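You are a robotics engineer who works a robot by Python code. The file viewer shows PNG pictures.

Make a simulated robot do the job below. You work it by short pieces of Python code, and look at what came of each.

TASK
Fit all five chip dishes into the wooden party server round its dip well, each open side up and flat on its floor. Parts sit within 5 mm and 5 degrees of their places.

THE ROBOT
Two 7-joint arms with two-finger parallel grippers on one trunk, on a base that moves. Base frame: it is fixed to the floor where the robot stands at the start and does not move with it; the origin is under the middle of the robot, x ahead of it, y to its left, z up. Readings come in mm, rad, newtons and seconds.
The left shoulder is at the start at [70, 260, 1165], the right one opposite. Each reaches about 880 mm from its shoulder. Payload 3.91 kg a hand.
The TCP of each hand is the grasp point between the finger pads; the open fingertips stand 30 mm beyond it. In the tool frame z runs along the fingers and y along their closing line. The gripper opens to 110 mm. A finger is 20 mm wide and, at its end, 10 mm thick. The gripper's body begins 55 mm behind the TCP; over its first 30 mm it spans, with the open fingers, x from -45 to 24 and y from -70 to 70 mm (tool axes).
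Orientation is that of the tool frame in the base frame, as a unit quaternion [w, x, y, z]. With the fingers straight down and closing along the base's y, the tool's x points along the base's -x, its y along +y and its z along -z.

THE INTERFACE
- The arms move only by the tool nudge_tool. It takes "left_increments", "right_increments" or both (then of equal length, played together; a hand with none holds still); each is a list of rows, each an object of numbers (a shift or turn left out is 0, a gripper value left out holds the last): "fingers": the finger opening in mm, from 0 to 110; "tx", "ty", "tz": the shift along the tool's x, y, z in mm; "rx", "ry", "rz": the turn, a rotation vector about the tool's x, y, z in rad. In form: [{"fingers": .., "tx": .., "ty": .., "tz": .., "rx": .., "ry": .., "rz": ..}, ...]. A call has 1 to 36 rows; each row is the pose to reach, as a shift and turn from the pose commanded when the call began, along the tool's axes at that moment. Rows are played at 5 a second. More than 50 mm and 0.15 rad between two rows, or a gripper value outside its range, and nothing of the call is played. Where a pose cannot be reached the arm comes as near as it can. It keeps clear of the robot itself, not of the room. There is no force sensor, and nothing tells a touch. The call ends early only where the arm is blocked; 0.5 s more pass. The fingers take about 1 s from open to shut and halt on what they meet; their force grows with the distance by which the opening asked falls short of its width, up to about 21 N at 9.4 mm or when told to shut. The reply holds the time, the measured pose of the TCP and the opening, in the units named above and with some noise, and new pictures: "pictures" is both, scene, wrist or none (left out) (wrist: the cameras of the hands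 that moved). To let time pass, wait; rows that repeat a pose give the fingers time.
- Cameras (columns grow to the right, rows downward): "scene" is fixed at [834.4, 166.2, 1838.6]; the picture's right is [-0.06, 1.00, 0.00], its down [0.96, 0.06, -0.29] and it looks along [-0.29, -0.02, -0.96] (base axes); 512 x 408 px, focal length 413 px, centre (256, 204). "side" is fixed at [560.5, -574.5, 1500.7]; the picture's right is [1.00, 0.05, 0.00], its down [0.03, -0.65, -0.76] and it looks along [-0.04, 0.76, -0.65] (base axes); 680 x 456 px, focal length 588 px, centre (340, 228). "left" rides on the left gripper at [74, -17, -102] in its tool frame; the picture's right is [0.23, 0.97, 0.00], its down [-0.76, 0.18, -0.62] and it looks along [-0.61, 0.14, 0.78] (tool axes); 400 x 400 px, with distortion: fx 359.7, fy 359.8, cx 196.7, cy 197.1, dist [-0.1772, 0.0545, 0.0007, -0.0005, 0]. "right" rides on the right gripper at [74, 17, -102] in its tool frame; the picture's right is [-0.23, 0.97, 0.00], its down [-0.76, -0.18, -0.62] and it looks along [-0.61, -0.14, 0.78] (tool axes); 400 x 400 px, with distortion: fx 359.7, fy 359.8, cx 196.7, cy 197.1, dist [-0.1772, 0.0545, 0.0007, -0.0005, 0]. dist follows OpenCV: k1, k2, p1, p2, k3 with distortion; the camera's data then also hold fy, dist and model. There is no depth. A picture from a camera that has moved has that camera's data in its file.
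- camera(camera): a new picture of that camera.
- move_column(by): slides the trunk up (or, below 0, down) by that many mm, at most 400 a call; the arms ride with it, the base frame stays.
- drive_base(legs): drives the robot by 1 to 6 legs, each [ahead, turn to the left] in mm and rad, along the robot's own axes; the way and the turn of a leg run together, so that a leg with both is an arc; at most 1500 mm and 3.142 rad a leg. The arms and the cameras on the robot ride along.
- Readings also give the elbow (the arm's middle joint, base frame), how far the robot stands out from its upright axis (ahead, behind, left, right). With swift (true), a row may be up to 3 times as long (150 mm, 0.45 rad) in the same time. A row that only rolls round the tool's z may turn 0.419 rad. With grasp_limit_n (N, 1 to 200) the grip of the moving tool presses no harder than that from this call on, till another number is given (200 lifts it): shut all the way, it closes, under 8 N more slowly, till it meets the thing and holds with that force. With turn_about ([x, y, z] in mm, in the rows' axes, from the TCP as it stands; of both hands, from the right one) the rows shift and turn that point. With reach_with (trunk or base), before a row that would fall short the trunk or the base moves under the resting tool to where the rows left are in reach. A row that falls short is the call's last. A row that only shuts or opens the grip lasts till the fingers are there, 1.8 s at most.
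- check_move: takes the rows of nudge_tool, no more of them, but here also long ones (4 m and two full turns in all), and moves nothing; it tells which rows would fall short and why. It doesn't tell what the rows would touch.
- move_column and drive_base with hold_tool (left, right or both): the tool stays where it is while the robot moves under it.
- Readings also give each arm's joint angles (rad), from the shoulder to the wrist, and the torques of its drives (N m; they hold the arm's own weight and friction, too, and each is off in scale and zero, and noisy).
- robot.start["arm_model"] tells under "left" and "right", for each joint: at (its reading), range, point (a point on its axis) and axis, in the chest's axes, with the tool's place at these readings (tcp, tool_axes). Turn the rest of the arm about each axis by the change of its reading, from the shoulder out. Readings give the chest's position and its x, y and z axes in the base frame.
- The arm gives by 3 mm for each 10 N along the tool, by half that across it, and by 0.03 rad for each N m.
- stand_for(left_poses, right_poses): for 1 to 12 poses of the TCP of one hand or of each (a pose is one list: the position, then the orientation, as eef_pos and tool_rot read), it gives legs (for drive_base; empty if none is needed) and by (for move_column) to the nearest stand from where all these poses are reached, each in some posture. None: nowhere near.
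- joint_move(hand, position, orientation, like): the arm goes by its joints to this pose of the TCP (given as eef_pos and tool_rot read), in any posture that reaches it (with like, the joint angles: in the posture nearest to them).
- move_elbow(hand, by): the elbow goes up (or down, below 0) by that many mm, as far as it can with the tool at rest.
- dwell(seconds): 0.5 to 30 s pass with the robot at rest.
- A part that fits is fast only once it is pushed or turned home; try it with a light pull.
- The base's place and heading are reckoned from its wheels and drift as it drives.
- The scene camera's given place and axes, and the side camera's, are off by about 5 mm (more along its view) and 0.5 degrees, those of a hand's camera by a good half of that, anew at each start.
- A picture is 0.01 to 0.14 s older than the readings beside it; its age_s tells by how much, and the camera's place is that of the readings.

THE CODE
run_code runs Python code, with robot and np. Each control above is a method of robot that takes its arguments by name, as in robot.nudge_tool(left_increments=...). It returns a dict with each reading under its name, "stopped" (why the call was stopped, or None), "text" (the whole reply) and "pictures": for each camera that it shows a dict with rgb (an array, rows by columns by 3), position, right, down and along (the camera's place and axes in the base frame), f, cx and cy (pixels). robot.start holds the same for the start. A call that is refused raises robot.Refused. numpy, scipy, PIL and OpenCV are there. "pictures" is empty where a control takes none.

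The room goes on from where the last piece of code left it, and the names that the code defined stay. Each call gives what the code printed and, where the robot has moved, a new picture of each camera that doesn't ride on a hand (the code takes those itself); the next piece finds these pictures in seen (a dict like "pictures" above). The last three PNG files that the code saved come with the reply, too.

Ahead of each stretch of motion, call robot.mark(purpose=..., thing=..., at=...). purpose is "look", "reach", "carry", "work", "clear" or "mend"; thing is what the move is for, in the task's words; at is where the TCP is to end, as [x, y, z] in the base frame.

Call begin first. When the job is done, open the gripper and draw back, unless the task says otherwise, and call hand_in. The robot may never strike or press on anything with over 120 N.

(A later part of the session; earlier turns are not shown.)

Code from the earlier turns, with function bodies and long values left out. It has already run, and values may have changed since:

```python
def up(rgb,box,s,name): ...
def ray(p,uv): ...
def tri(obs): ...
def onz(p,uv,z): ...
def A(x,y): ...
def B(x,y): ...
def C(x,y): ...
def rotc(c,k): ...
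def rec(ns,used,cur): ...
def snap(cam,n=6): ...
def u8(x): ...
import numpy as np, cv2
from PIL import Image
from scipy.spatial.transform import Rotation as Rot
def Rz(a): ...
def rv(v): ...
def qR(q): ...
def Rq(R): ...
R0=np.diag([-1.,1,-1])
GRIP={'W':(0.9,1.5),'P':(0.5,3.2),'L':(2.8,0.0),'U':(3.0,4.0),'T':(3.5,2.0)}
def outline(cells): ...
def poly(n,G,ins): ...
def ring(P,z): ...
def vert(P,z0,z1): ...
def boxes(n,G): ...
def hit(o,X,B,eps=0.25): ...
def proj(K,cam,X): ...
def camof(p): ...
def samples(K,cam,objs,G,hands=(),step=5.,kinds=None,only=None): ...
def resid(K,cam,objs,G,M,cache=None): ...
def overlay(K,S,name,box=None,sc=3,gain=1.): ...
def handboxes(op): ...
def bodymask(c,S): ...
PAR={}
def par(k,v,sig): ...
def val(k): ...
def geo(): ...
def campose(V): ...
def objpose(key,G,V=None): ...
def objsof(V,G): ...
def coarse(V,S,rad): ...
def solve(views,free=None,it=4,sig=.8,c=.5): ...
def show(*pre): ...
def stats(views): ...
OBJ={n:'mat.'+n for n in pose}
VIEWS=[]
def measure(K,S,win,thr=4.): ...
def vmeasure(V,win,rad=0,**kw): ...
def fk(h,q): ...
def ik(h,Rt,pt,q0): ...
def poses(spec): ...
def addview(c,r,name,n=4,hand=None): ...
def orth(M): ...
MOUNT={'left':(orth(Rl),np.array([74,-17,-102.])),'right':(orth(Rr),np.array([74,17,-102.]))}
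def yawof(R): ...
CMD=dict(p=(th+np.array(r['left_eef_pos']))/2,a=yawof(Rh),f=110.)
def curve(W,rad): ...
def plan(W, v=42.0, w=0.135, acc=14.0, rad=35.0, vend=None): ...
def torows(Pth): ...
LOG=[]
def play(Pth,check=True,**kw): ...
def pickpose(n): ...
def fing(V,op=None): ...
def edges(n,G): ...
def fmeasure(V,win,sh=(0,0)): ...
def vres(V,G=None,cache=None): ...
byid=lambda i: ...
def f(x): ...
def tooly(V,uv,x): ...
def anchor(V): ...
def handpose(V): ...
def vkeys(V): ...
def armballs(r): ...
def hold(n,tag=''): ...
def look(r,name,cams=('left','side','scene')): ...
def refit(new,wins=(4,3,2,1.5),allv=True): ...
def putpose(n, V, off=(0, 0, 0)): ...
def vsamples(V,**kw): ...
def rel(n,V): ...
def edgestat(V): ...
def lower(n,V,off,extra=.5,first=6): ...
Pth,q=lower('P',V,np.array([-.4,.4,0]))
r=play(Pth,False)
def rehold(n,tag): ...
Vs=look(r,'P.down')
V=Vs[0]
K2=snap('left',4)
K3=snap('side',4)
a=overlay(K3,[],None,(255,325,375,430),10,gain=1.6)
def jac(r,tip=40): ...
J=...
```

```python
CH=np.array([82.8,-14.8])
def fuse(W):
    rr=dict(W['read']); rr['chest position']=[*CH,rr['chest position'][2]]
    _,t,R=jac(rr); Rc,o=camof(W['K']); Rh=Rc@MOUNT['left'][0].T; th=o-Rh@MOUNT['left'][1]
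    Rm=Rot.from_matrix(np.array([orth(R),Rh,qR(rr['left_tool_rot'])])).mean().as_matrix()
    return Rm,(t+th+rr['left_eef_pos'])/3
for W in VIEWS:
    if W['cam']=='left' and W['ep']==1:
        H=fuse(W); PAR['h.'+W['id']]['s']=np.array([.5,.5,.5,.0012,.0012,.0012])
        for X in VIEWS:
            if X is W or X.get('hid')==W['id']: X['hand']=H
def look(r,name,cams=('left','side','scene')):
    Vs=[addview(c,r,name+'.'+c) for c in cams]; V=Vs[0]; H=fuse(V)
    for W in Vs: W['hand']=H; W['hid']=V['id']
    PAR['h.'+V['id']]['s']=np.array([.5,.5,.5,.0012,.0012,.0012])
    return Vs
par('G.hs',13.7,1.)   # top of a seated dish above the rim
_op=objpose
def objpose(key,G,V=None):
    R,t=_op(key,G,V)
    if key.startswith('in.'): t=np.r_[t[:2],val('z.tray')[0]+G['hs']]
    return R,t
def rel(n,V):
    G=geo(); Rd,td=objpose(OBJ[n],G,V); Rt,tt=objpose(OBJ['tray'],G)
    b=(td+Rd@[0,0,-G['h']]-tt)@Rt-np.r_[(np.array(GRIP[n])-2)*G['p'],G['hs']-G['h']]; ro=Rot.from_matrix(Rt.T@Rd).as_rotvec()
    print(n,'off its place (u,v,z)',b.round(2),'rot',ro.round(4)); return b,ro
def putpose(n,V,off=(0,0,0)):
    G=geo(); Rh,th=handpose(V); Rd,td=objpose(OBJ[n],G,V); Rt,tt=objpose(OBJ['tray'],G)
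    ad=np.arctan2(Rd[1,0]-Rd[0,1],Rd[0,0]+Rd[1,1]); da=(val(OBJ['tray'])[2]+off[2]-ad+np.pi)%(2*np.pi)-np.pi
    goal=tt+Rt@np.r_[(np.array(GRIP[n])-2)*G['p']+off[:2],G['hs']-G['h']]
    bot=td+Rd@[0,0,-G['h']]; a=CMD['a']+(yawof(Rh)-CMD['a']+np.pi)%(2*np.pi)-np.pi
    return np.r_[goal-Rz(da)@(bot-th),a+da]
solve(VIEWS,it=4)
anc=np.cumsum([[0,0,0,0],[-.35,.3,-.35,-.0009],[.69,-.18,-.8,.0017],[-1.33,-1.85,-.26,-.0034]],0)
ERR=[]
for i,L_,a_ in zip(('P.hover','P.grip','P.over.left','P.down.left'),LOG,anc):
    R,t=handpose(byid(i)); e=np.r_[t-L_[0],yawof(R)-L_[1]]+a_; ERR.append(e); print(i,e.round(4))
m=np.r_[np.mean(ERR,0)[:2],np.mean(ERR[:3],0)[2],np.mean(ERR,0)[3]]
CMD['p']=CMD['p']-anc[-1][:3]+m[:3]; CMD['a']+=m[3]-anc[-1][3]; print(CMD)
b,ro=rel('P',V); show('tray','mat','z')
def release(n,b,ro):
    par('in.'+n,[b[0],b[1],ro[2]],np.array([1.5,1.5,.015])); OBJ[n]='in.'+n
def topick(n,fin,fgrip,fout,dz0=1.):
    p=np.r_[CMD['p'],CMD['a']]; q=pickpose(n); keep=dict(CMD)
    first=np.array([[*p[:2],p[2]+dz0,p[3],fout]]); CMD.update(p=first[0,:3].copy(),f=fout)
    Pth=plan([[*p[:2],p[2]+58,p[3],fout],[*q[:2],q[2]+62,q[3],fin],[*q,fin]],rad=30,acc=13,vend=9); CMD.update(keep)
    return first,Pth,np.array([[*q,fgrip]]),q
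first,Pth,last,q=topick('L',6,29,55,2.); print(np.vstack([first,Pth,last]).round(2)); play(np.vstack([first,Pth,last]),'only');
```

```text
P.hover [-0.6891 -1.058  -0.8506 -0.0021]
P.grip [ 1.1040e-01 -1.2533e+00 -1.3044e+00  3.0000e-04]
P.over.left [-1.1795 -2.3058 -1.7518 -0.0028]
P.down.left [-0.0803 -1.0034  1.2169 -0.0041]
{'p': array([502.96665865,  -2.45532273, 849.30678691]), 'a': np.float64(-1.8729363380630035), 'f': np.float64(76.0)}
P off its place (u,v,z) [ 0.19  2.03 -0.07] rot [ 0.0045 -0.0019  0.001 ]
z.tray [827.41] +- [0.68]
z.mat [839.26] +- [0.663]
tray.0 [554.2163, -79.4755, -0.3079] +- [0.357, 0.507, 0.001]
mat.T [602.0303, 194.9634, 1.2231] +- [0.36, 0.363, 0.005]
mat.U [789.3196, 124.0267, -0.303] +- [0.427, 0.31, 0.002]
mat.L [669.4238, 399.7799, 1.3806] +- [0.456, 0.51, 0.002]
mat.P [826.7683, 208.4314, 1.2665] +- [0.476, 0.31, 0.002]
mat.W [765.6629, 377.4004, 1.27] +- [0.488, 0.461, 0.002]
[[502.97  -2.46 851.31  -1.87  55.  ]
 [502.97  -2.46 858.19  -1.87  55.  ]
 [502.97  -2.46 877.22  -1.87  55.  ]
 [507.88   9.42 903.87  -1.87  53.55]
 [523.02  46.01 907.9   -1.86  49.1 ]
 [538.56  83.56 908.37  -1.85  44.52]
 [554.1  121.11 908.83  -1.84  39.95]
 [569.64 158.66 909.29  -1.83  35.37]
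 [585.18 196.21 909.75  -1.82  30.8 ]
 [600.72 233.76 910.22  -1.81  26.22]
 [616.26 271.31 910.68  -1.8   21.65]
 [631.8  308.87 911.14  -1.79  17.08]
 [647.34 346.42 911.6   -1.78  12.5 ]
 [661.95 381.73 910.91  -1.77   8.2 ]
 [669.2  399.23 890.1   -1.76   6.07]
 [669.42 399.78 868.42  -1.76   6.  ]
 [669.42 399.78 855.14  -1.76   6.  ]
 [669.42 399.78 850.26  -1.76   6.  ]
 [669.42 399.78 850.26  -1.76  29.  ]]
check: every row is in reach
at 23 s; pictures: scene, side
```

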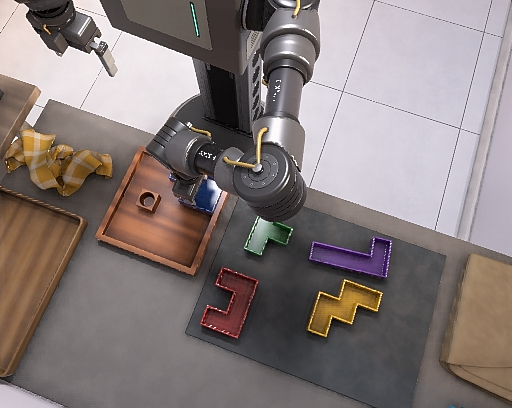

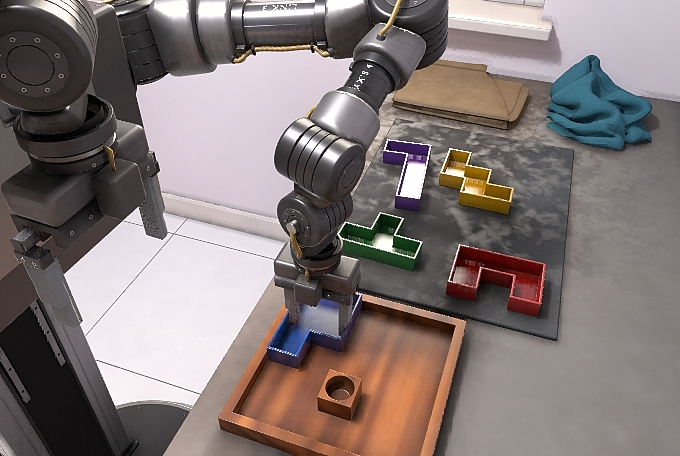

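```python
def topick(n,fin,fgrip,fout):
    p=np.r_[CMD['p'],CMD['a']]; q=pickpose(n); keep=dict(CMD); CMD['f']=fout
    Pth=plan([[*p[:2],p[2]+62,p[3],fout],[*q[:2],q[2]+70,q[3],fout],[*q,fout]],rad=30,acc=13,vend=6.5); CMD.update(keep)
    i0=int(np.argmax(Pth[:,2]>p[2]+40)) if fin>fout else 0
    if fin>fout: i0+=1
    m=max(2,min(int(np.ceil(abs(fin-fout)/9)),len(Pth)-7-i0))
    Pth[:,4]=fout+(fin-fout)*np.clip((np.arange(len(Pth))-i0+1)/m,0,1)
    return np.array([[*p,fout]]),Pth,np.array([[*q,fgrip]]),q
first,Pth,last,q=topick('L',6,29,56)
i=int(np.argmax(Pth[:,2]>CMD['p'][2]+40))
print(np.vstack([first,Pth,last]).round(1))
release('P',b,ro)
robot.mark(purpose='reach',thing='purple chip dish',at=[float(x) for x in q[:3]])
r=play(np.vstack([first,Pth,last]))
hold('L','.0'); Vs=look(r,'L.grip'); V=Vs[0]; refit(Vs,(4,3,2,1.5)); show('held.L','in.','tray','G.hs'); print('err',(handpose(V)[1]-CMD['p']).round(2))
overlay(V['K'],vsamples(V),'a.png',(0,0,400,300),3);overlay(Vs[1]['K'],vsamples(Vs[1]),'b.png',(200,250,480,456),4);
```

```text
[[503.   -2.5 849.3  -1.9  56. ]
 [503.   -2.5 856.4  -1.9  47.7]
 [503.   -2.5 876.   -1.9  39.3]
 [506.5   6.  905.5  -1.9  31. ]
 [521.6  42.5 912.3  -1.9  22.7]
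 [537.3  80.6 913.2  -1.8  14.3]
 [553.1 118.7 914.   -1.8   6. ]
 [568.9 156.8 914.9  -1.8   6. ]
 [584.6 194.9 915.7  -1.8   6. ]
 [600.4 233.  916.5  -1.8   6. ]
 [616.1 271.  917.4  -1.8   6. ]
 [631.9 309.1 918.2  -1.8   6. ]
 [647.4 346.5 919.1  -1.8   6. ]
 [660.7 378.8 919.3  -1.8   6. ]
 [668.8 398.3 902.5  -1.8   6. ]
 [669.4 399.8 880.1  -1.8   6. ]
 [669.4 399.8 863.9  -1.8   6. ]
 [669.4 399.8 854.   -1.8   6. ]
 [669.4 399.8 850.3  -1.8   6. ]
 [669.4 399.8 850.3  -1.8  29. ]]
check: every row is in reach
20 rows t=32.5 stopped None pos [669.4, 400.3, 851.1] err [-0.   0.5  0.8] [ 0.      0.     -0.0024] open 19.6 q [1.934, 1.335, -2.241, 1.66, -1.248, 0.052, 0.471] tau [10.42, -8.97, 9.83, -0.61, 0.02, -0.1, 0.26] chest [84.2, -14.4, 1168.2]
L.grip.left 287 med|r| 0.18; L.grip.side 1298 med|r| 0.06; L.grip.scene 884 med|r| 0.06; 
tray.0 [554.271, -79.1598, -0.3082] +- [0.35, 0.456, 0.001]
G.hs [13.85] +- [0.564]
in.P [0.3838, 1.685, -0.0001] +- [0.303, 0.443, 0.005]
held.L.0 [-0.8701, 0.3238, 11.922, 0.0064, -0.0027, -0.0021] +- [0.286, 0.121, 0.514, 0.007, 0.007, 0.003]
err [-0.57  0.8   1.  ]
at 33 s; pictures: scene, side, a.png, b.png
```

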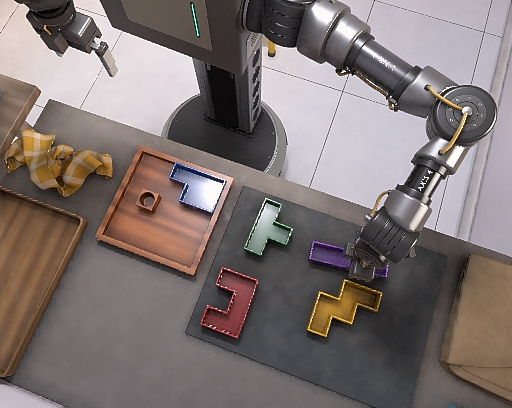

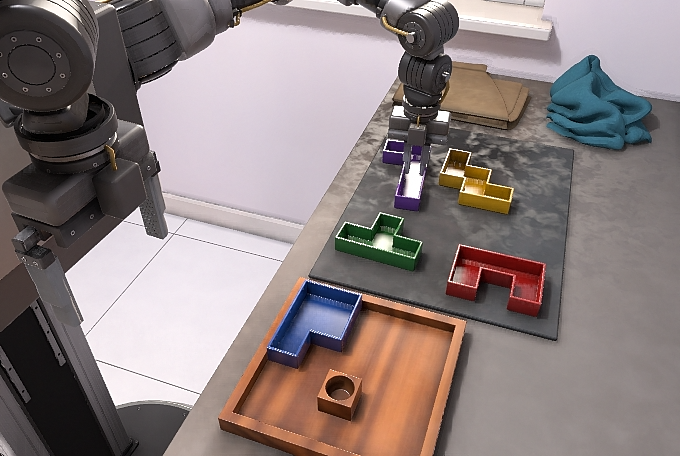

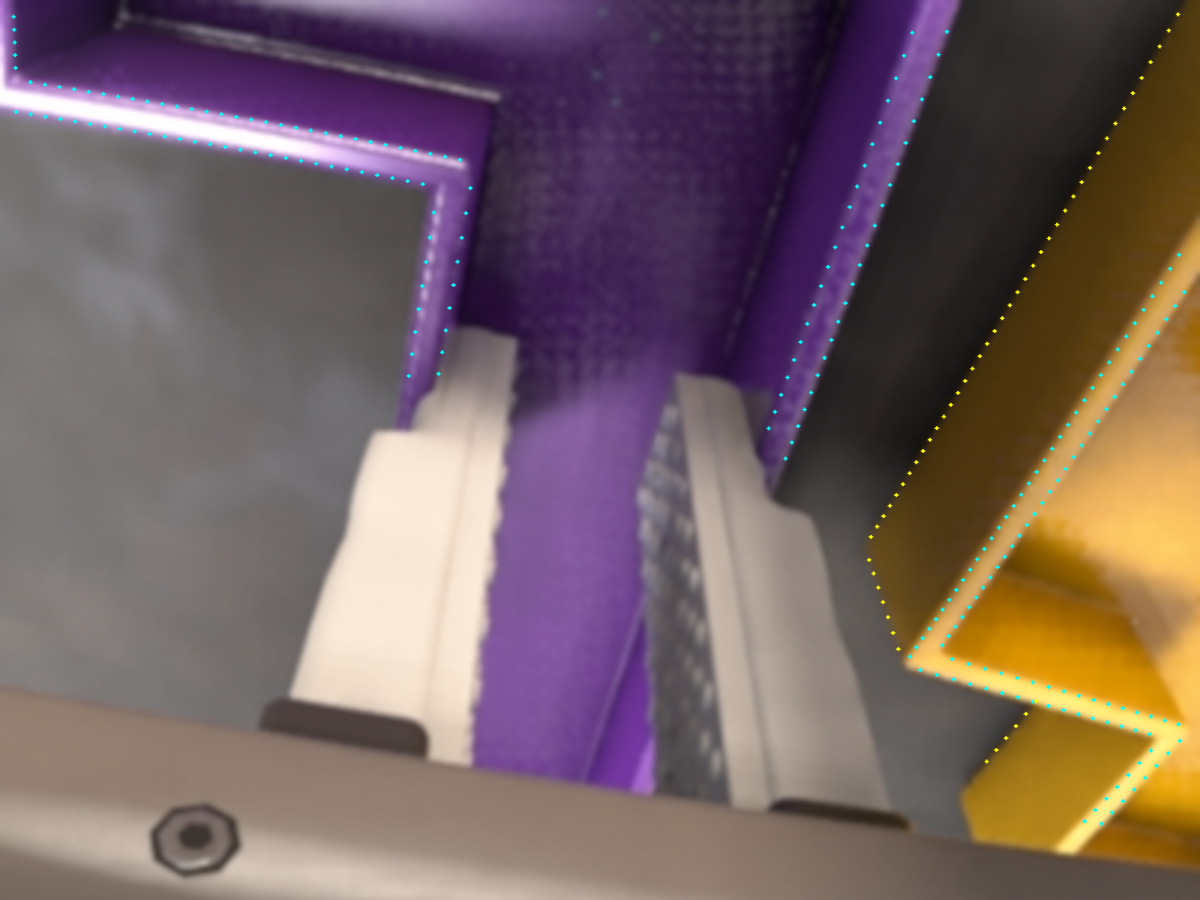

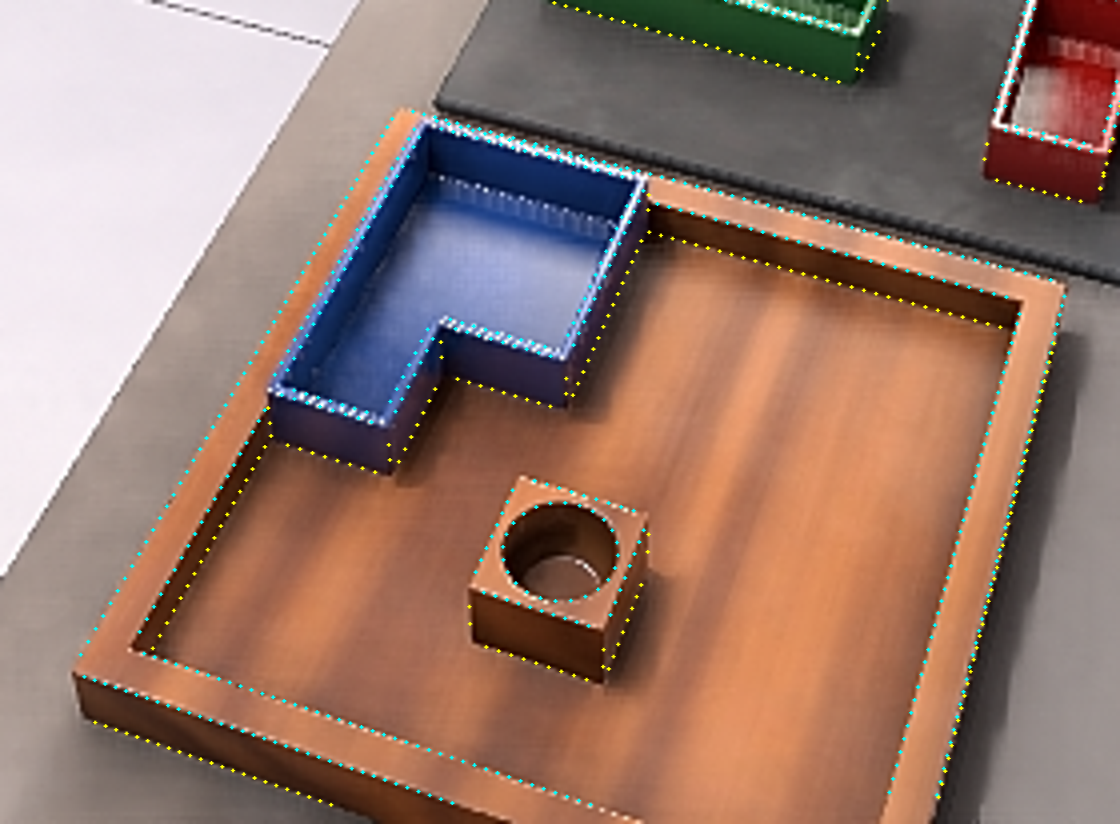

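```python
def carry(n,V,off=(0,0,0),hov=37):
    q=putpose(n,V,np.array(off,float)); p=np.r_[CMD['p'],CMD['a']]; f=CMD['f']; print('put at',q.round(2),np.degrees(q[3]).round(1))
    return plan([[*p[:2],p[2]+74,p[3],f],[*q[:2],q[2]+74,q[3],f],[*q[:2],q[2]+hov,q[3],f]],rad=32,acc=12,vend=8),q
Pth,q=carry('L',V,(.3,-.2,0)); print(Pth.round(2)); c=play(Pth,'only')
if 'every row is in reach' in c['text']:
    robot.mark(purpose='carry',thing='purple chip dish',at=[float(x) for x in q[:3]])
    r=play(Pth,False)
    rehold('L','.1'); Vs=look(r,'L.over'); V=Vs[0]; refit(Vs,(6,4,3,2,1.5)); b,ro=rel('L',V); show('held.L','in.','tray'); print('err',(handpose(V)[1]-CMD['p']).round(2),yawof(handpose(V)[0])-CMD['a']); edgestat(V)
    K2=snap('left',4); print('creep',np.abs(K2['rgb']-V['K']['rgb']).mean())
    overlay(V['K'],vsamples(V),'a.png',(0,0,400,300),4);overlay(Vs[1]['K'],vsamples(Vs[1]),'b.png',(200,250,480,456),4);
```

```text
put at [ 562.87 -182.55  853.67   -3.45] -197.8
[[ 669.42  399.78  856.8    -1.76   29.  ]
 [ 669.42  399.78  874.64   -1.76   29.  ]
 [ 669.2   398.53  903.71   -1.76   29.  ]
 [ 663.88  369.51  924.42   -1.85   29.  ]
 [ 656.54  329.36  924.67   -1.97   29.  ]
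 [ 649.19  289.21  924.91   -2.08   29.  ]
 [ 641.84  249.06  925.14   -2.2    29.  ]
 [ 634.5   208.91  925.38   -2.32   29.  ]
 [ 627.15  168.76  925.61   -2.43   29.  ]
 [ 619.8   128.61  925.85   -2.55   29.  ]
 [ 612.46   88.46  926.08   -2.66   29.  ]
 [ 605.11   48.31  926.32   -2.78   29.  ]
 [ 597.76    8.16  926.55   -2.9    29.  ]
 [ 590.42  -31.99  926.79   -3.01   29.  ]
 [ 583.07  -72.14  927.02   -3.13   29.  ]
 [ 575.79 -111.93  927.25   -3.25   29.  ]
 [ 569.54 -146.05  927.45   -3.35   29.  ]
 [ 564.79 -172.03  922.99   -3.42   29.  ]
 [ 562.94 -182.16  907.16   -3.45   29.  ]
 [ 562.87 -182.55  895.16   -3.45   29.  ]
 [ 562.87 -182.55  890.67   -3.45   29.  ]]
check: every row is in reach
21 rows t=39.5 stopped None pos [561.9, -181.9, 890.4] err [-1.   0.6 -0.3] [ 0.002  -0.0003  0.001 ] open 19.6 q [1.813, -0.024, -2.018, 1.571, -1.119, 0.243, 0.075] tau [18.41, 3.44, 9.53, -2.86, 0.08, -0.02, 0.24] chest [84.2, -14.9, 1168.7]
L.over.left 219 med|r| 0.18; L.over.side 860 med|r| 0.07; L.over.scene 673 med|r| 0.07; 
L off its place (u,v,z) [ 0.1   1.69 37.31] rot [0.0052 0.001  0.0007]
tray.0 [553.9984, -78.9575, -0.309] +- [0.276, 0.297, 0.001]
in.P [0.3831, 1.5779, 0.0004] +- [0.277, 0.372, 0.004]
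held.L.0 [-0.7489, 0.2671, 11.6221, 0.007, -0.0028, -0.0018] +- [0.231, 0.118, 0.459, 0.006, 0.007, 0.003]
held.L.1 [-0.6725, -0.2905, 11.0032, 0.0041, -0.0004, 0.0001] +- [0.225, 0.109, 0.45, 0.005, 0.004, 0.002]
err [-0.35  1.53 -0.43] 6.2851869885984275
L.over.left [('L', 'to', 0, 23, -0.19), ('L', 'to', 3, 27, -0.32), ('L', 'to', 4, 8, -0.4), ('L', 'ti', 0, 21, 0.46), ('L', 'ti', 3, 30, 0.36), ('L', 'ti', 4, 6, -1.06), ('P', 'bo', 1, 9, -0.74), ('tray', 'to', 0, 25, 0.02), ('tray', 'wt', 1, 15, 0.06), ('tray', 'wt', 2, 13, -0.18), ('tray', 'wt', 3, 5, 0.33), ('tray', 'wb', 1, 15, 0.07), ('tray', 'wv', 2, 5, 0.34)]
creep 1.4149568
at 42 s; pictures: scene, side, a.png, b.png
```

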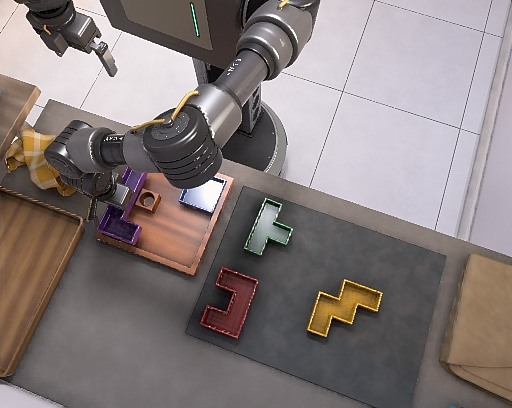

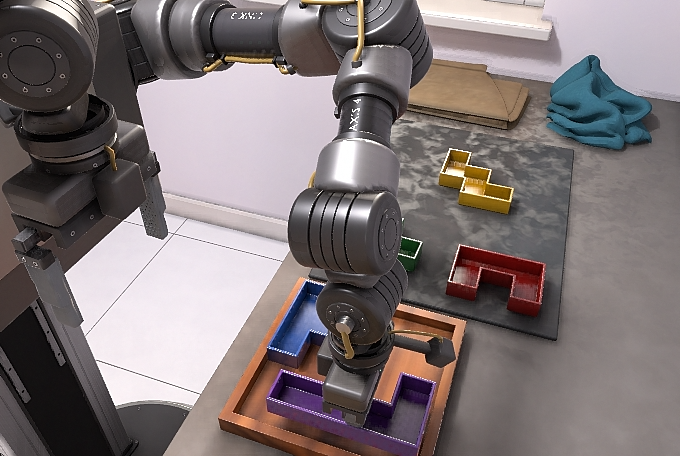

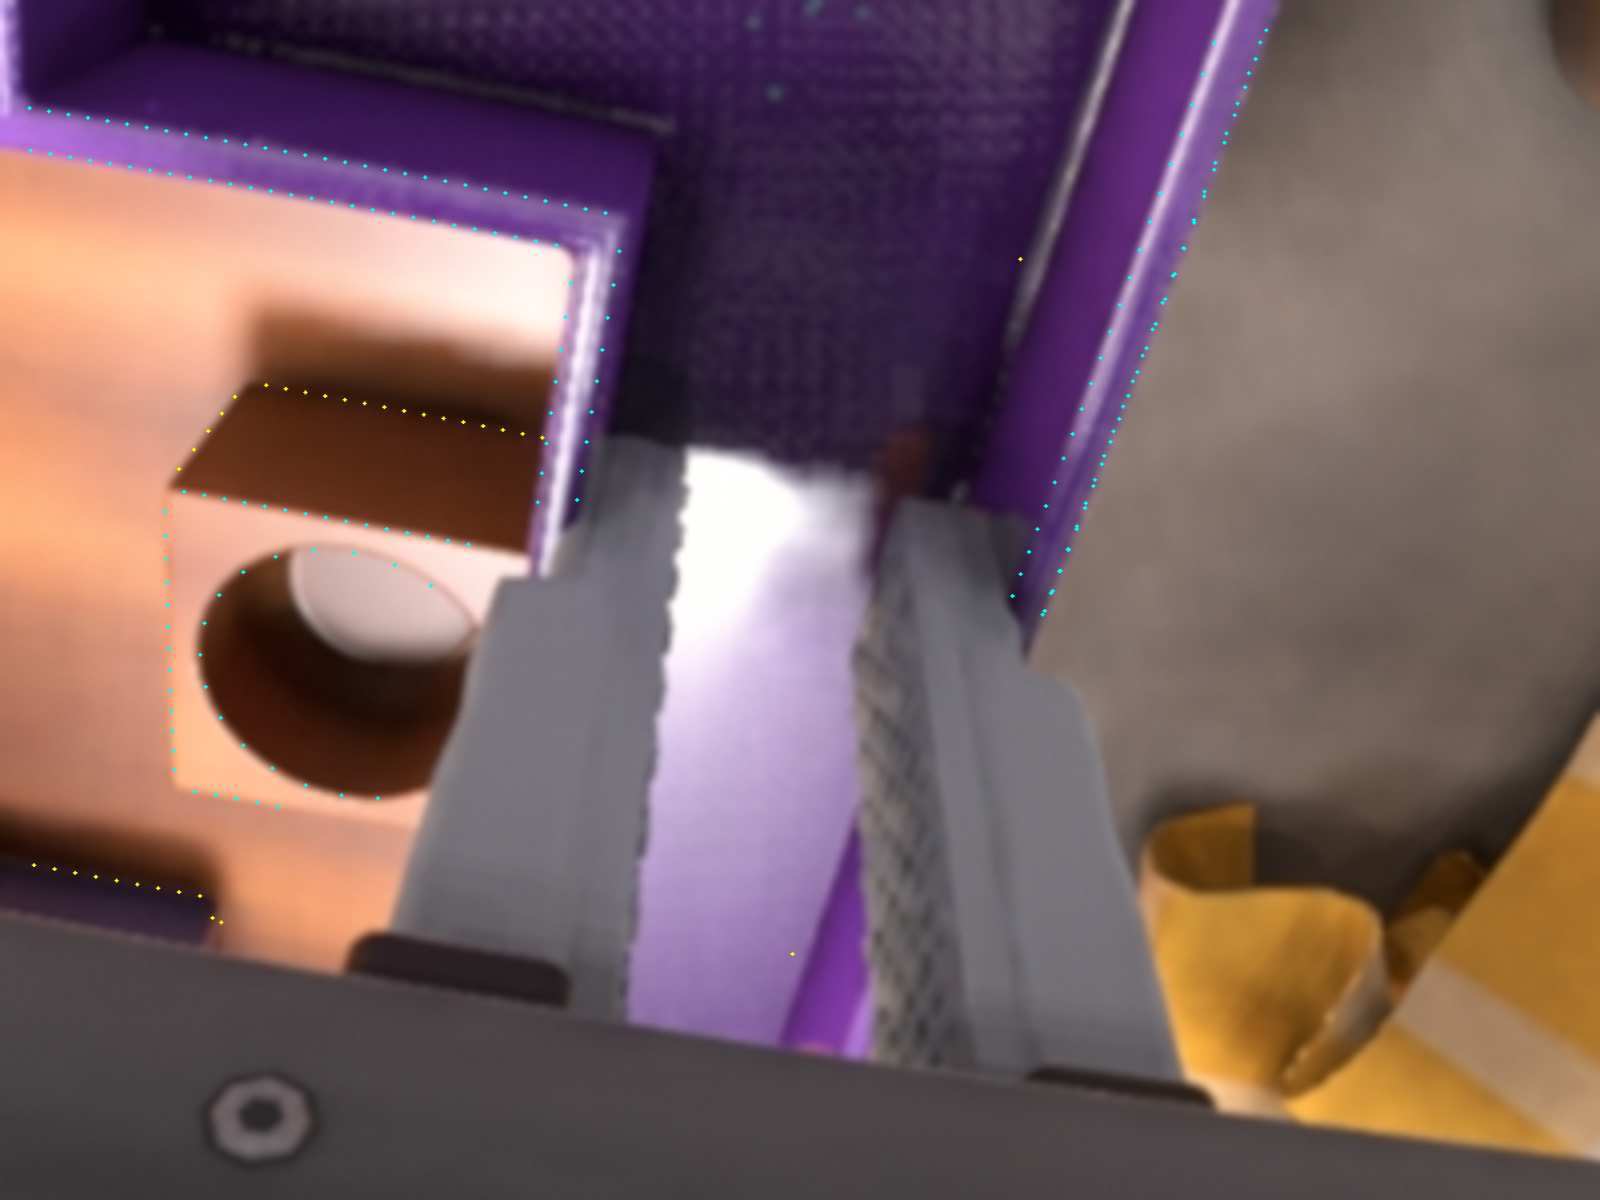

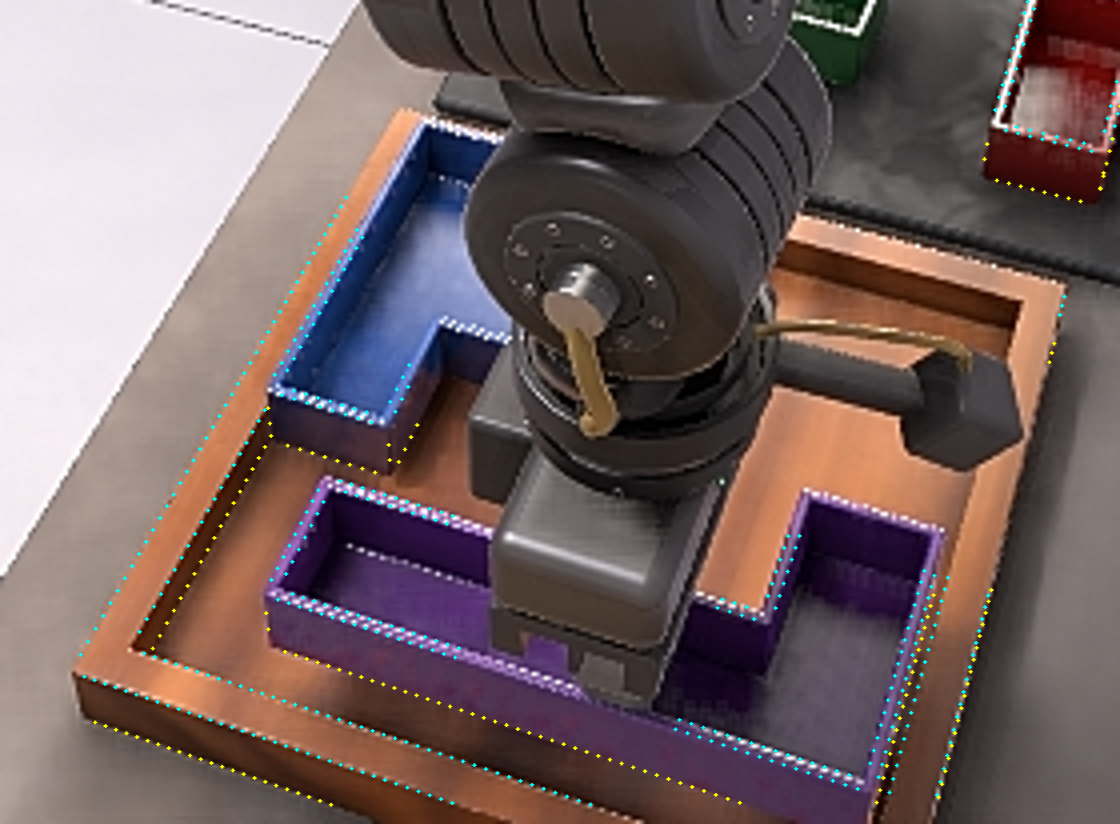

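```python
show('h.L.over.left','h.L.grip.left')
def lower(duv,da,H,first=4.):
    p=np.r_[CMD['p'],CMD['a']]; f=CMD['f']; d=Rz(val(OBJ['tray'])[2])@np.r_[duv,0]
    q=np.r_[p[:3]+d-[0,0,H],p[3]+da]
    rest=H-first; dz=[first*.3,first*.7]+list(first+rest*np.array([.05,.2,.42,.65,.84,.96,1]))
    fr=[.8,1]+[1]*7
    return np.array([[*(p[:2]+d[:2]*s),p[2]-z,p[3]+da*s,f] for z,s in zip(dz,fr)]),q
Pth,q=lower([.4,-1.4],-.0005,b[2]+.8);print(Pth.round(2))
robot.mark(purpose='carry',thing='purple chip dish',at=[float(x) for x in q[:3]])
r=play(Pth,False)
rehold('L','.2'); Vs=look(r,'L.down'); V=Vs[0]; refit(Vs,(5,3,2,1.5)); b,ro=rel('L',V); show('held.L','in.','tray'); print('err',(handpose(V)[1]-CMD['p']).round(2)); edgestat(V)
overlay(V['K'],vsamples(V),'a.png',(0,0,400,300),3);overlay(Vs[1]['K'],vsamples(Vs[1]),'b.png',(200,250,480,456),4);
```

```text
h.L.grip.left [-0.2346, 0.3393, -0.0604, 0.0002, 0.0001, -0.0002] +- [0.331, 0.386, 0.321, 0.001, 0.001, 0.001]
h.L.over.left [0.4562, -0.0371, -0.1508, -0.0, 0.0003, 0.0006] +- [0.36, 0.376, 0.306, 0.001, 0.001, 0.001]
[[ 562.83 -183.71  889.47   -3.45   29.  ]
 [ 562.82 -184.    887.87   -3.45   29.  ]
 [ 562.82 -184.    884.96   -3.45   29.  ]
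 [ 562.82 -184.    879.84   -3.45   29.  ]
 [ 562.82 -184.    872.34   -3.45   29.  ]
 [ 562.82 -184.    864.49   -3.45   29.  ]
 [ 562.82 -184.    858.01   -3.45   29.  ]
 [ 562.82 -184.    853.92   -3.45   29.  ]
 [ 562.82 -184.    852.55   -3.45   29.  ]]
9 rows t=44.2 stopped None pos [562.7, -183.5, 852.6] err [-0.1  0.5  0. ] [ 0.002  -0.0003  0.0015] open 19.6 q [1.742, -0.044, -2.051, 1.527, -1.091, 0.188, 0.056] tau [18.22, 3.02, 8.91, -2.2, 0.07, 0.12, 0.18] chest [84.3, -14.9, 1168.6]
L.down.left 201 med|r| 0.25; L.down.side 752 med|r| 0.07; L.down.scene 650 med|r| 0.07; 
L off its place (u,v,z) [ 0.99 -0.43  0.38] rot [0.0025 0.0001 0.0014]
tray.0 [553.9913, -79.0099, -0.3092] +- [0.243, 0.244, 0.001]
in.P [0.39, 1.4924, 0.0004] +- [0.263, 0.346, 0.004]
held.L.0 [-0.7545, 0.263, 11.6406, 0.007, -0.0034, -0.0019] +- [0.217, 0.116, 0.442, 0.006, 0.007, 0.003]
held.L.1 [-0.6706, -0.3071, 11.0075, 0.0044, -0.0006, -0.0002] +- [0.213, 0.107, 0.431, 0.005, 0.004, 0.002]
held.L.2 [-0.7048, -0.2725, 10.9399, 0.002, -0.0006, -0.0002] +- [0.22, 0.116, 0.442, 0.005, 0.005, 0.002]
err [-0.09  0.72  0.79]
L.down.left [('L', 'to', 0, 23, -0.96), ('L', 'to', 3, 27, -0.3), ('L', 'to', 4, 8, -0.1), ('L', 'ti', 0, 21, 0.76), ('L', 'ti', 3, 30, 0.34), ('L', 'ti', 4, 6, -1.13), ('tray', 'to', 0, 25, 0.02), ('tray', 'wt', 1, 19, 0.05), ('tray', 'wt', 2, 9, -0.05), ('tray', 'wb', 1, 14, 0.03), ('tray', 'wv', 2, 8, 0.49)]
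at 45 s; pictures: scene, side, a.png, b.png
```

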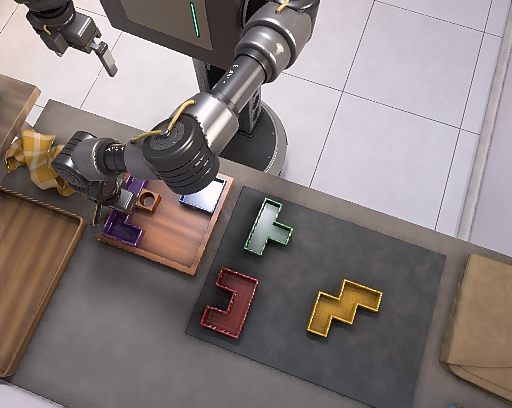

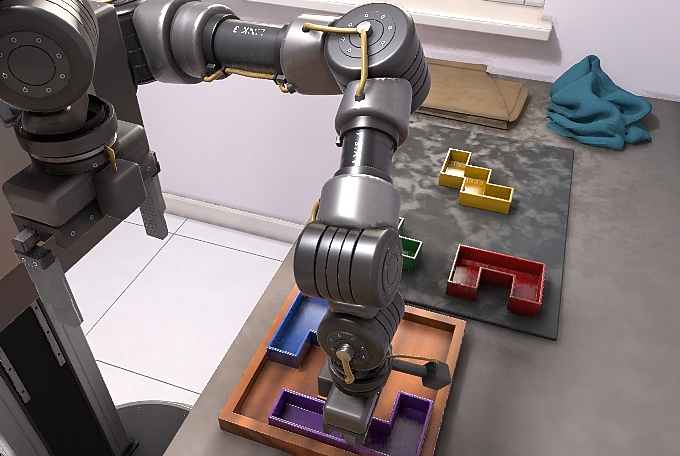

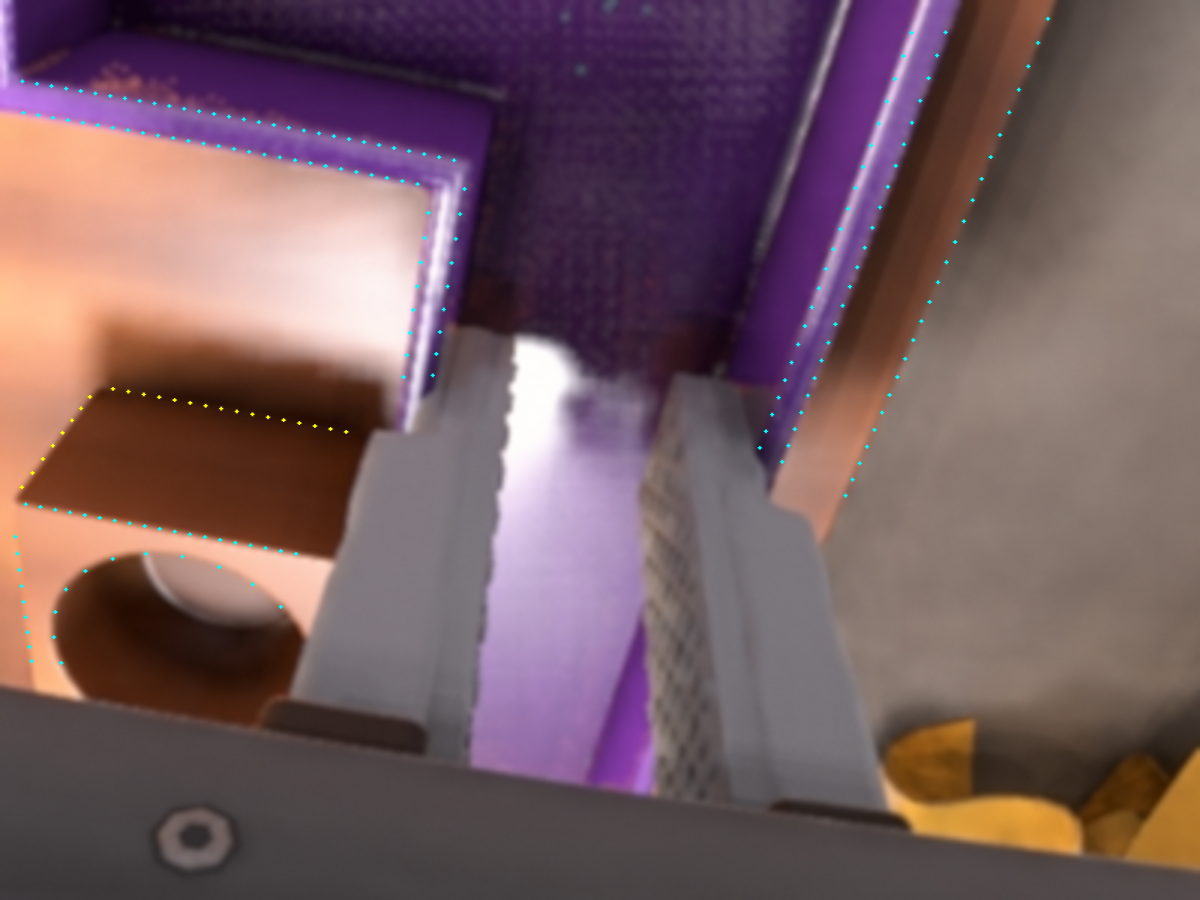

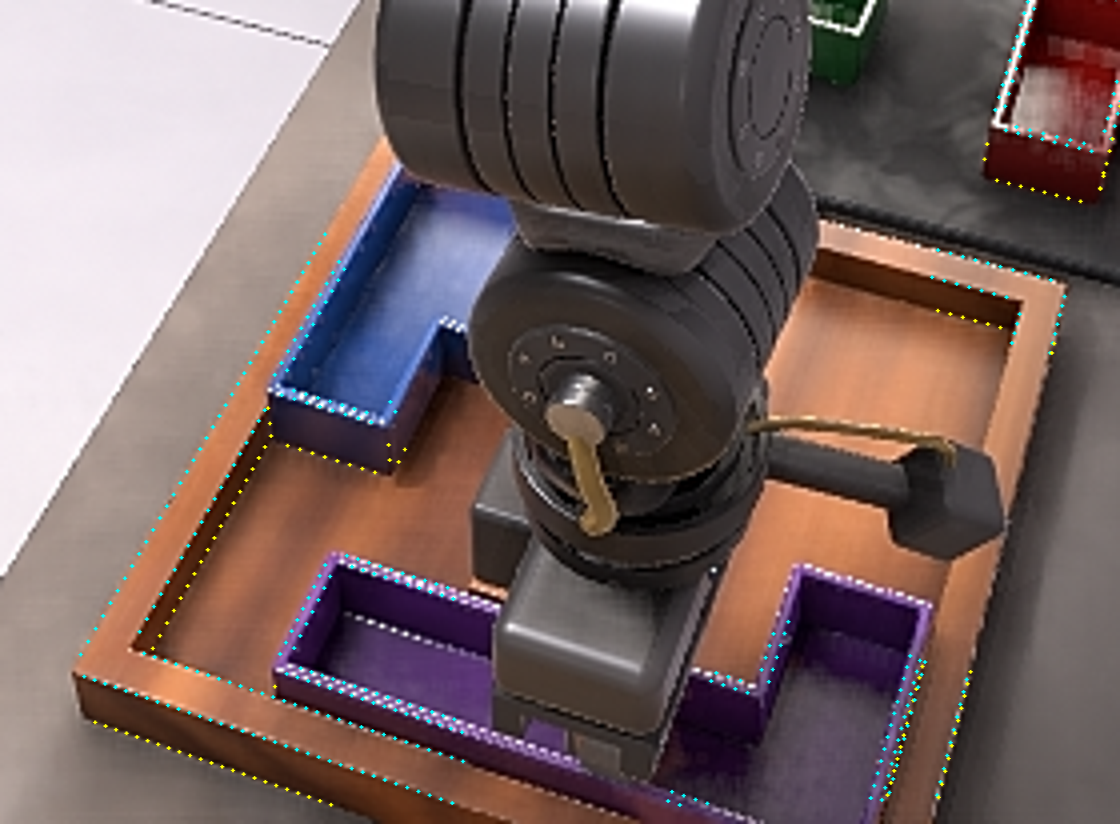

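```python
first,Pth,last,q=topick('U',6,29,6); print(np.vstack([first,Pth,last]).round(1))
c=play(np.vstack([first,Pth,last]),'only'); assert 'every row is in reach' in c['text']
release('L',b,ro)
robot.mark(purpose='reach',thing='red chip dish',at=[float(x) for x in q[:3]])
r=play(np.vstack([first,Pth,last]),False)
hold('U','.0'); Vs=look(r,'U.grip'); V=Vs[0]; refit(Vs,(4,3,2,1.5)); show('held.U','in.','tray','G.hs'); print('err',(handpose(V)[1]-CMD['p']).round(2)); edgestat(V)
overlay(V['K'],vsamples(V),'a.png',(0,0,400,300),3);overlay(Vs[1]['K'],vsamples(Vs[1]),'b.png',(200,250,480,456),4);
```

```text
[[ 562.8 -184.   852.6   -3.5    6. ]
 [ 562.8 -184.   859.4   -3.5    6. ]
 [ 562.8 -184.   878.3   -3.5    6. ]
 [ 567.4 -177.8  907.4   -3.5    6. ]
 [ 590.  -147.   915.3   -3.5    6. ]
 [ 613.9 -114.4  916.    -3.5    6. ]
 [ 637.9  -81.7  916.7   -3.5    6. ]
 [ 661.9  -49.   917.4   -3.4    6. ]
 [ 685.9  -16.4  918.    -3.4    6. ]
 [ 709.9   16.3  918.7   -3.4    6. ]
 [ 733.9   49.   919.4   -3.4    6. ]
 [ 757.2   80.7  920.    -3.4    6. ]
 [ 777.2  108.   919.6   -3.4    6. ]
 [ 788.3  123.1  901.4   -3.4    6. ]
 [ 789.   124.   879.8   -3.4    6. ]
 [ 789.   124.   864.1   -3.4    6. ]
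 [ 789.   124.   854.5   -3.4    6. ]
 [ 789.   124.   850.9   -3.4    6. ]
 [ 789.   124.   850.9   -3.4   29. ]]
check: every row is in reach
19 rows t=55.5 stopped None pos [790.3, 126.2, 851.0] err [1.3 2.2 0.1] [ 0.0023  0.0017 -0.0055] open 19.6 q [1.733, 0.585, -2.176, 1.236, -1.122, 0.295, -0.843] tau [18.28, -0.84, 7.18, -2.7, 0.02, -0.02, 0.23] chest [83.9, -14.7, 1166.2]
U.grip.left 138 med|r| 0.16; U.grip.side 1329 med|r| 0.07; U.grip.scene 669 med|r| 0.07; 
tray.0 [554.0047, -79.0019, -0.3091] +- [0.239, 0.234, 0.001]
G.hs [13.79] +- [0.302]
in.P [0.3349, 1.6178, 0.0002] +- [0.194, 0.253, 0.003]
in.L [0.3179, -0.3862, 0.0002] +- [0.242, 0.217, 0.003]
held.U.0 [1.2714, -0.3314, 12.0541, -0.0021, -0.0031, 0.0001] +- [0.218, 0.104, 0.455, 0.005, 0.004, 0.002]
err [-0.37  2.24  0.49]
U.grip.left [('U', 'to', 1, 7, 0.37), ('U', 'to', 2, 7, 0.66), ('U', 'to', 3, 23, 0.04), ('U', 'to', 6, 21, -0.44), ('U', 'ti', 1, 5, 0.45), ('U', 'ti', 2, 4, 0.13), ('U', 'ti', 3, 23, 0.56), ('U', 'ti', 5, 3, -0.66), ('U', 'ti', 6, 19, -0.34), ('U', 'bo', 1, 6, 0.05), ('U', 'vo', 1, 7, 0.02), ('tray', 'bo', 2, 9, -0.27)]
at 56 s; pictures: scene, side, a.png, b.png
```

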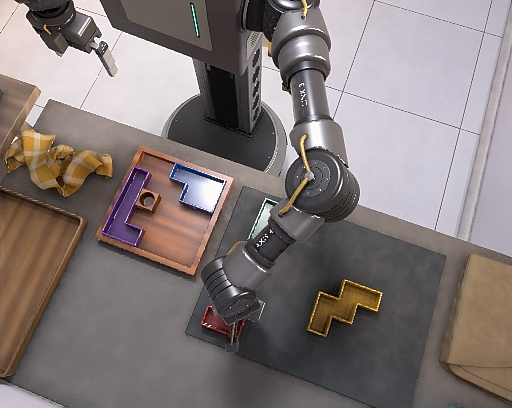

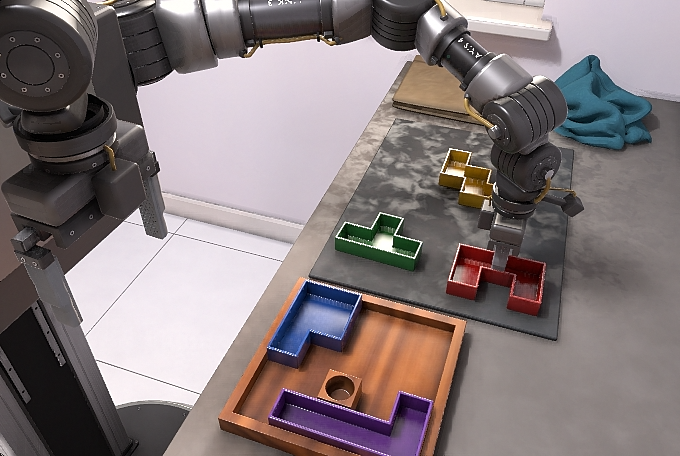

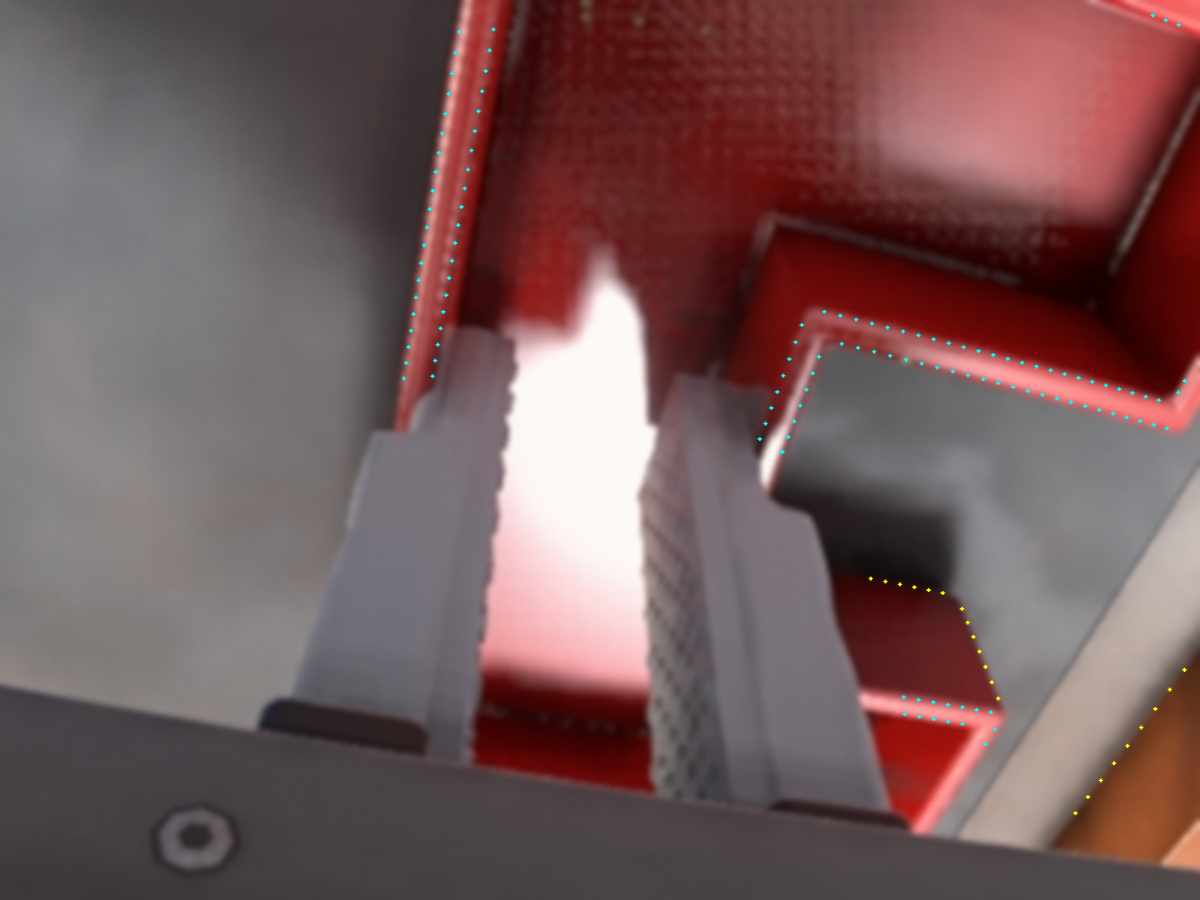

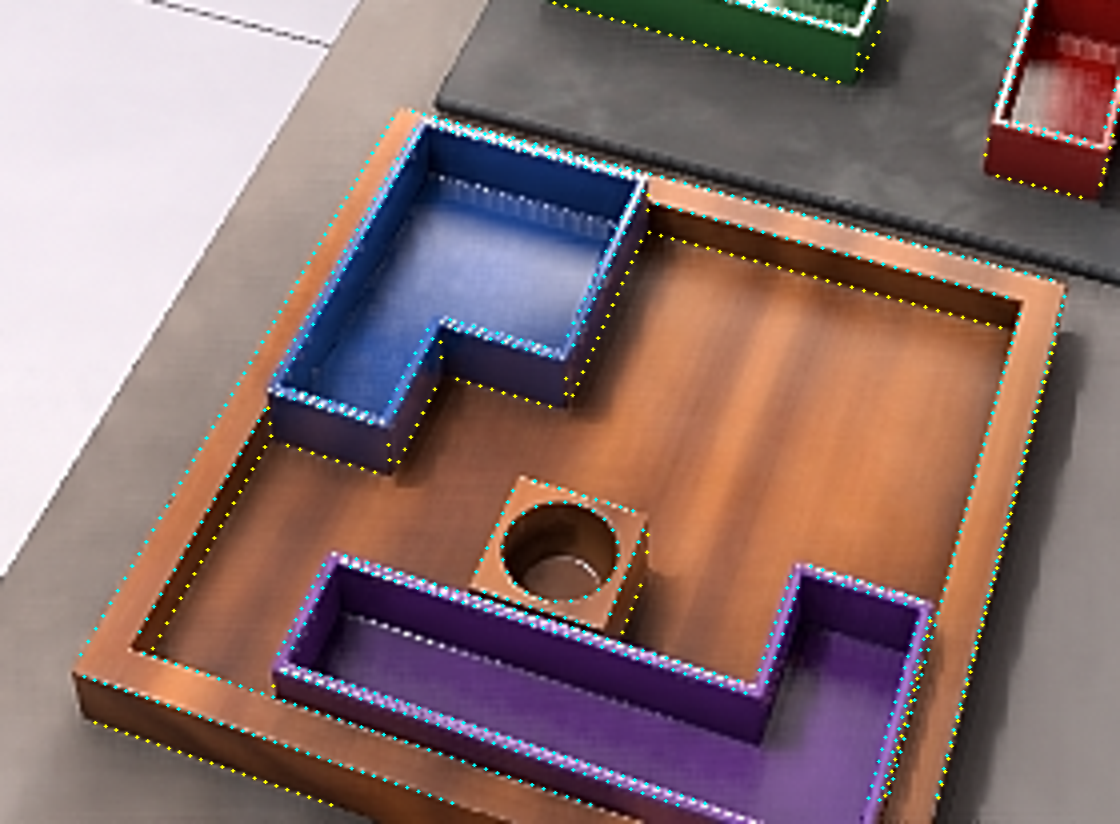

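```python
CMD['p']=CMD['p']+[-.3,.9,.3]
def over(n,off,thing):
    global r,Vs,V,b,ro
    Pth,q=carry(n,V,off); c=play(Pth,'only'); assert 'every row is in reach' in c['text']
    robot.mark(purpose='carry',thing=thing,at=[float(x) for x in q[:3]])
    r=play(Pth,False)
    rehold(n,'.1'); Vs=look(r,n+'.over'); V=Vs[0]; refit(Vs,(6,4,3,2,1.5)); b,ro=rel(n,V); show('held.'+n,'in.','tray','h.'+n+'.over.left')
    print('err',(handpose(V)[1]-CMD['p']).round(2),(yawof(handpose(V)[0])-CMD['a']+np.pi)%(2*np.pi)-np.pi); edgestat(V)
    overlay(V['K'],vsamples(V),'a.png',(0,0,400,300),4);overlay(Vs[1]['K'],vsamples(Vs[1]),'b.png',(200,230,480,456),4)
over('U',(.3,.4,0),'red chip dish')
```

```text
put at [628.16  -1.83 853.87  -3.45] -197.7
check: every row is in reach
12 rows t=60.6 stopped None pos [628.8, -2.8, 890.4] err [ 0.6 -1.  -0.5] [ 0.0026  0.0036 -0.0022] open 19.6 q [1.806, 0.466, -2.012, 1.857, -1.196, 0.113, -0.155] tau [18.32, 0.75, 10.49, -0.61, 0.2, -0.12, 0.17] chest [83.8, -15.2, 1170.5]
U.over.left 212 med|r| 0.23; U.over.side 1133 med|r| 0.08; U.over.scene 404 med|r| 0.06; 
U off its place (u,v,z) [-0.24  1.49 37.61] rot [0.0006 0.0065 0.0008]
tray.0 [553.9695, -79.0437, -0.3092] +- [0.227, 0.218, 0.001]
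in.P [0.3904, 1.6115, -0.0] +- [0.176, 0.225, 0.003]
in.L [0.273, -0.4356, -0.0] +- [0.183, 0.176, 0.002]
held.U.0 [1.2323, -0.3325, 12.0903, -0.0019, -0.0022, 0.0001] +- [0.212, 0.102, 0.447, 0.005, 0.004, 0.002]
held.U.1 [1.2818, -0.2639, 11.9826, -0.0018, -0.0025, -0.0003] +- [0.203, 0.103, 0.407, 0.004, 0.004, 0.002]
h.U.over.left [-0.0169, 0.316, 0.2463, 0.0002, -0.0006, 0.0002] +- [0.274, 0.233, 0.276, 0.001, 0.001, 0.001]
err [-0.16  1.1   0.51] 0.00025913166687274725
U.over.left [('U', 'to', 1, 7, -0.22), ('U', 'to', 2, 7, 0.81), ('U', 'to', 3, 23, -0.65), ('U', 'to', 6, 20, -0.32), ('U', 'ti', 1, 5, 0.38), ('U', 'ti', 2, 6, 0.3), ('U', 'ti', 3, 24, 0.7), ('U', 'ti', 5, 3, -0.58), ('U', 'ti', 6, 17, -0.83), ('U', 'bo', 1, 6, 0.43), ('U', 'vo', 1, 7, -0.16), ('L', 'bo', 4, 5, 0.24), ('tray', 'to', 2, 26, 0.28), ('tray', 'wt', 2, 12, -0.38), ('tray', 'wt', 3, 7, -0.49), ('tray', 'wb', 1, 3, 0.59), ('tray', 'wb', 2, 11, 0.21), ('tray', 'wv', 2, 3, -0.17), ('tray', 'wv', 3, 6, 0.32)]
at 61 s; pictures: scene, side, a.png, b.png
```

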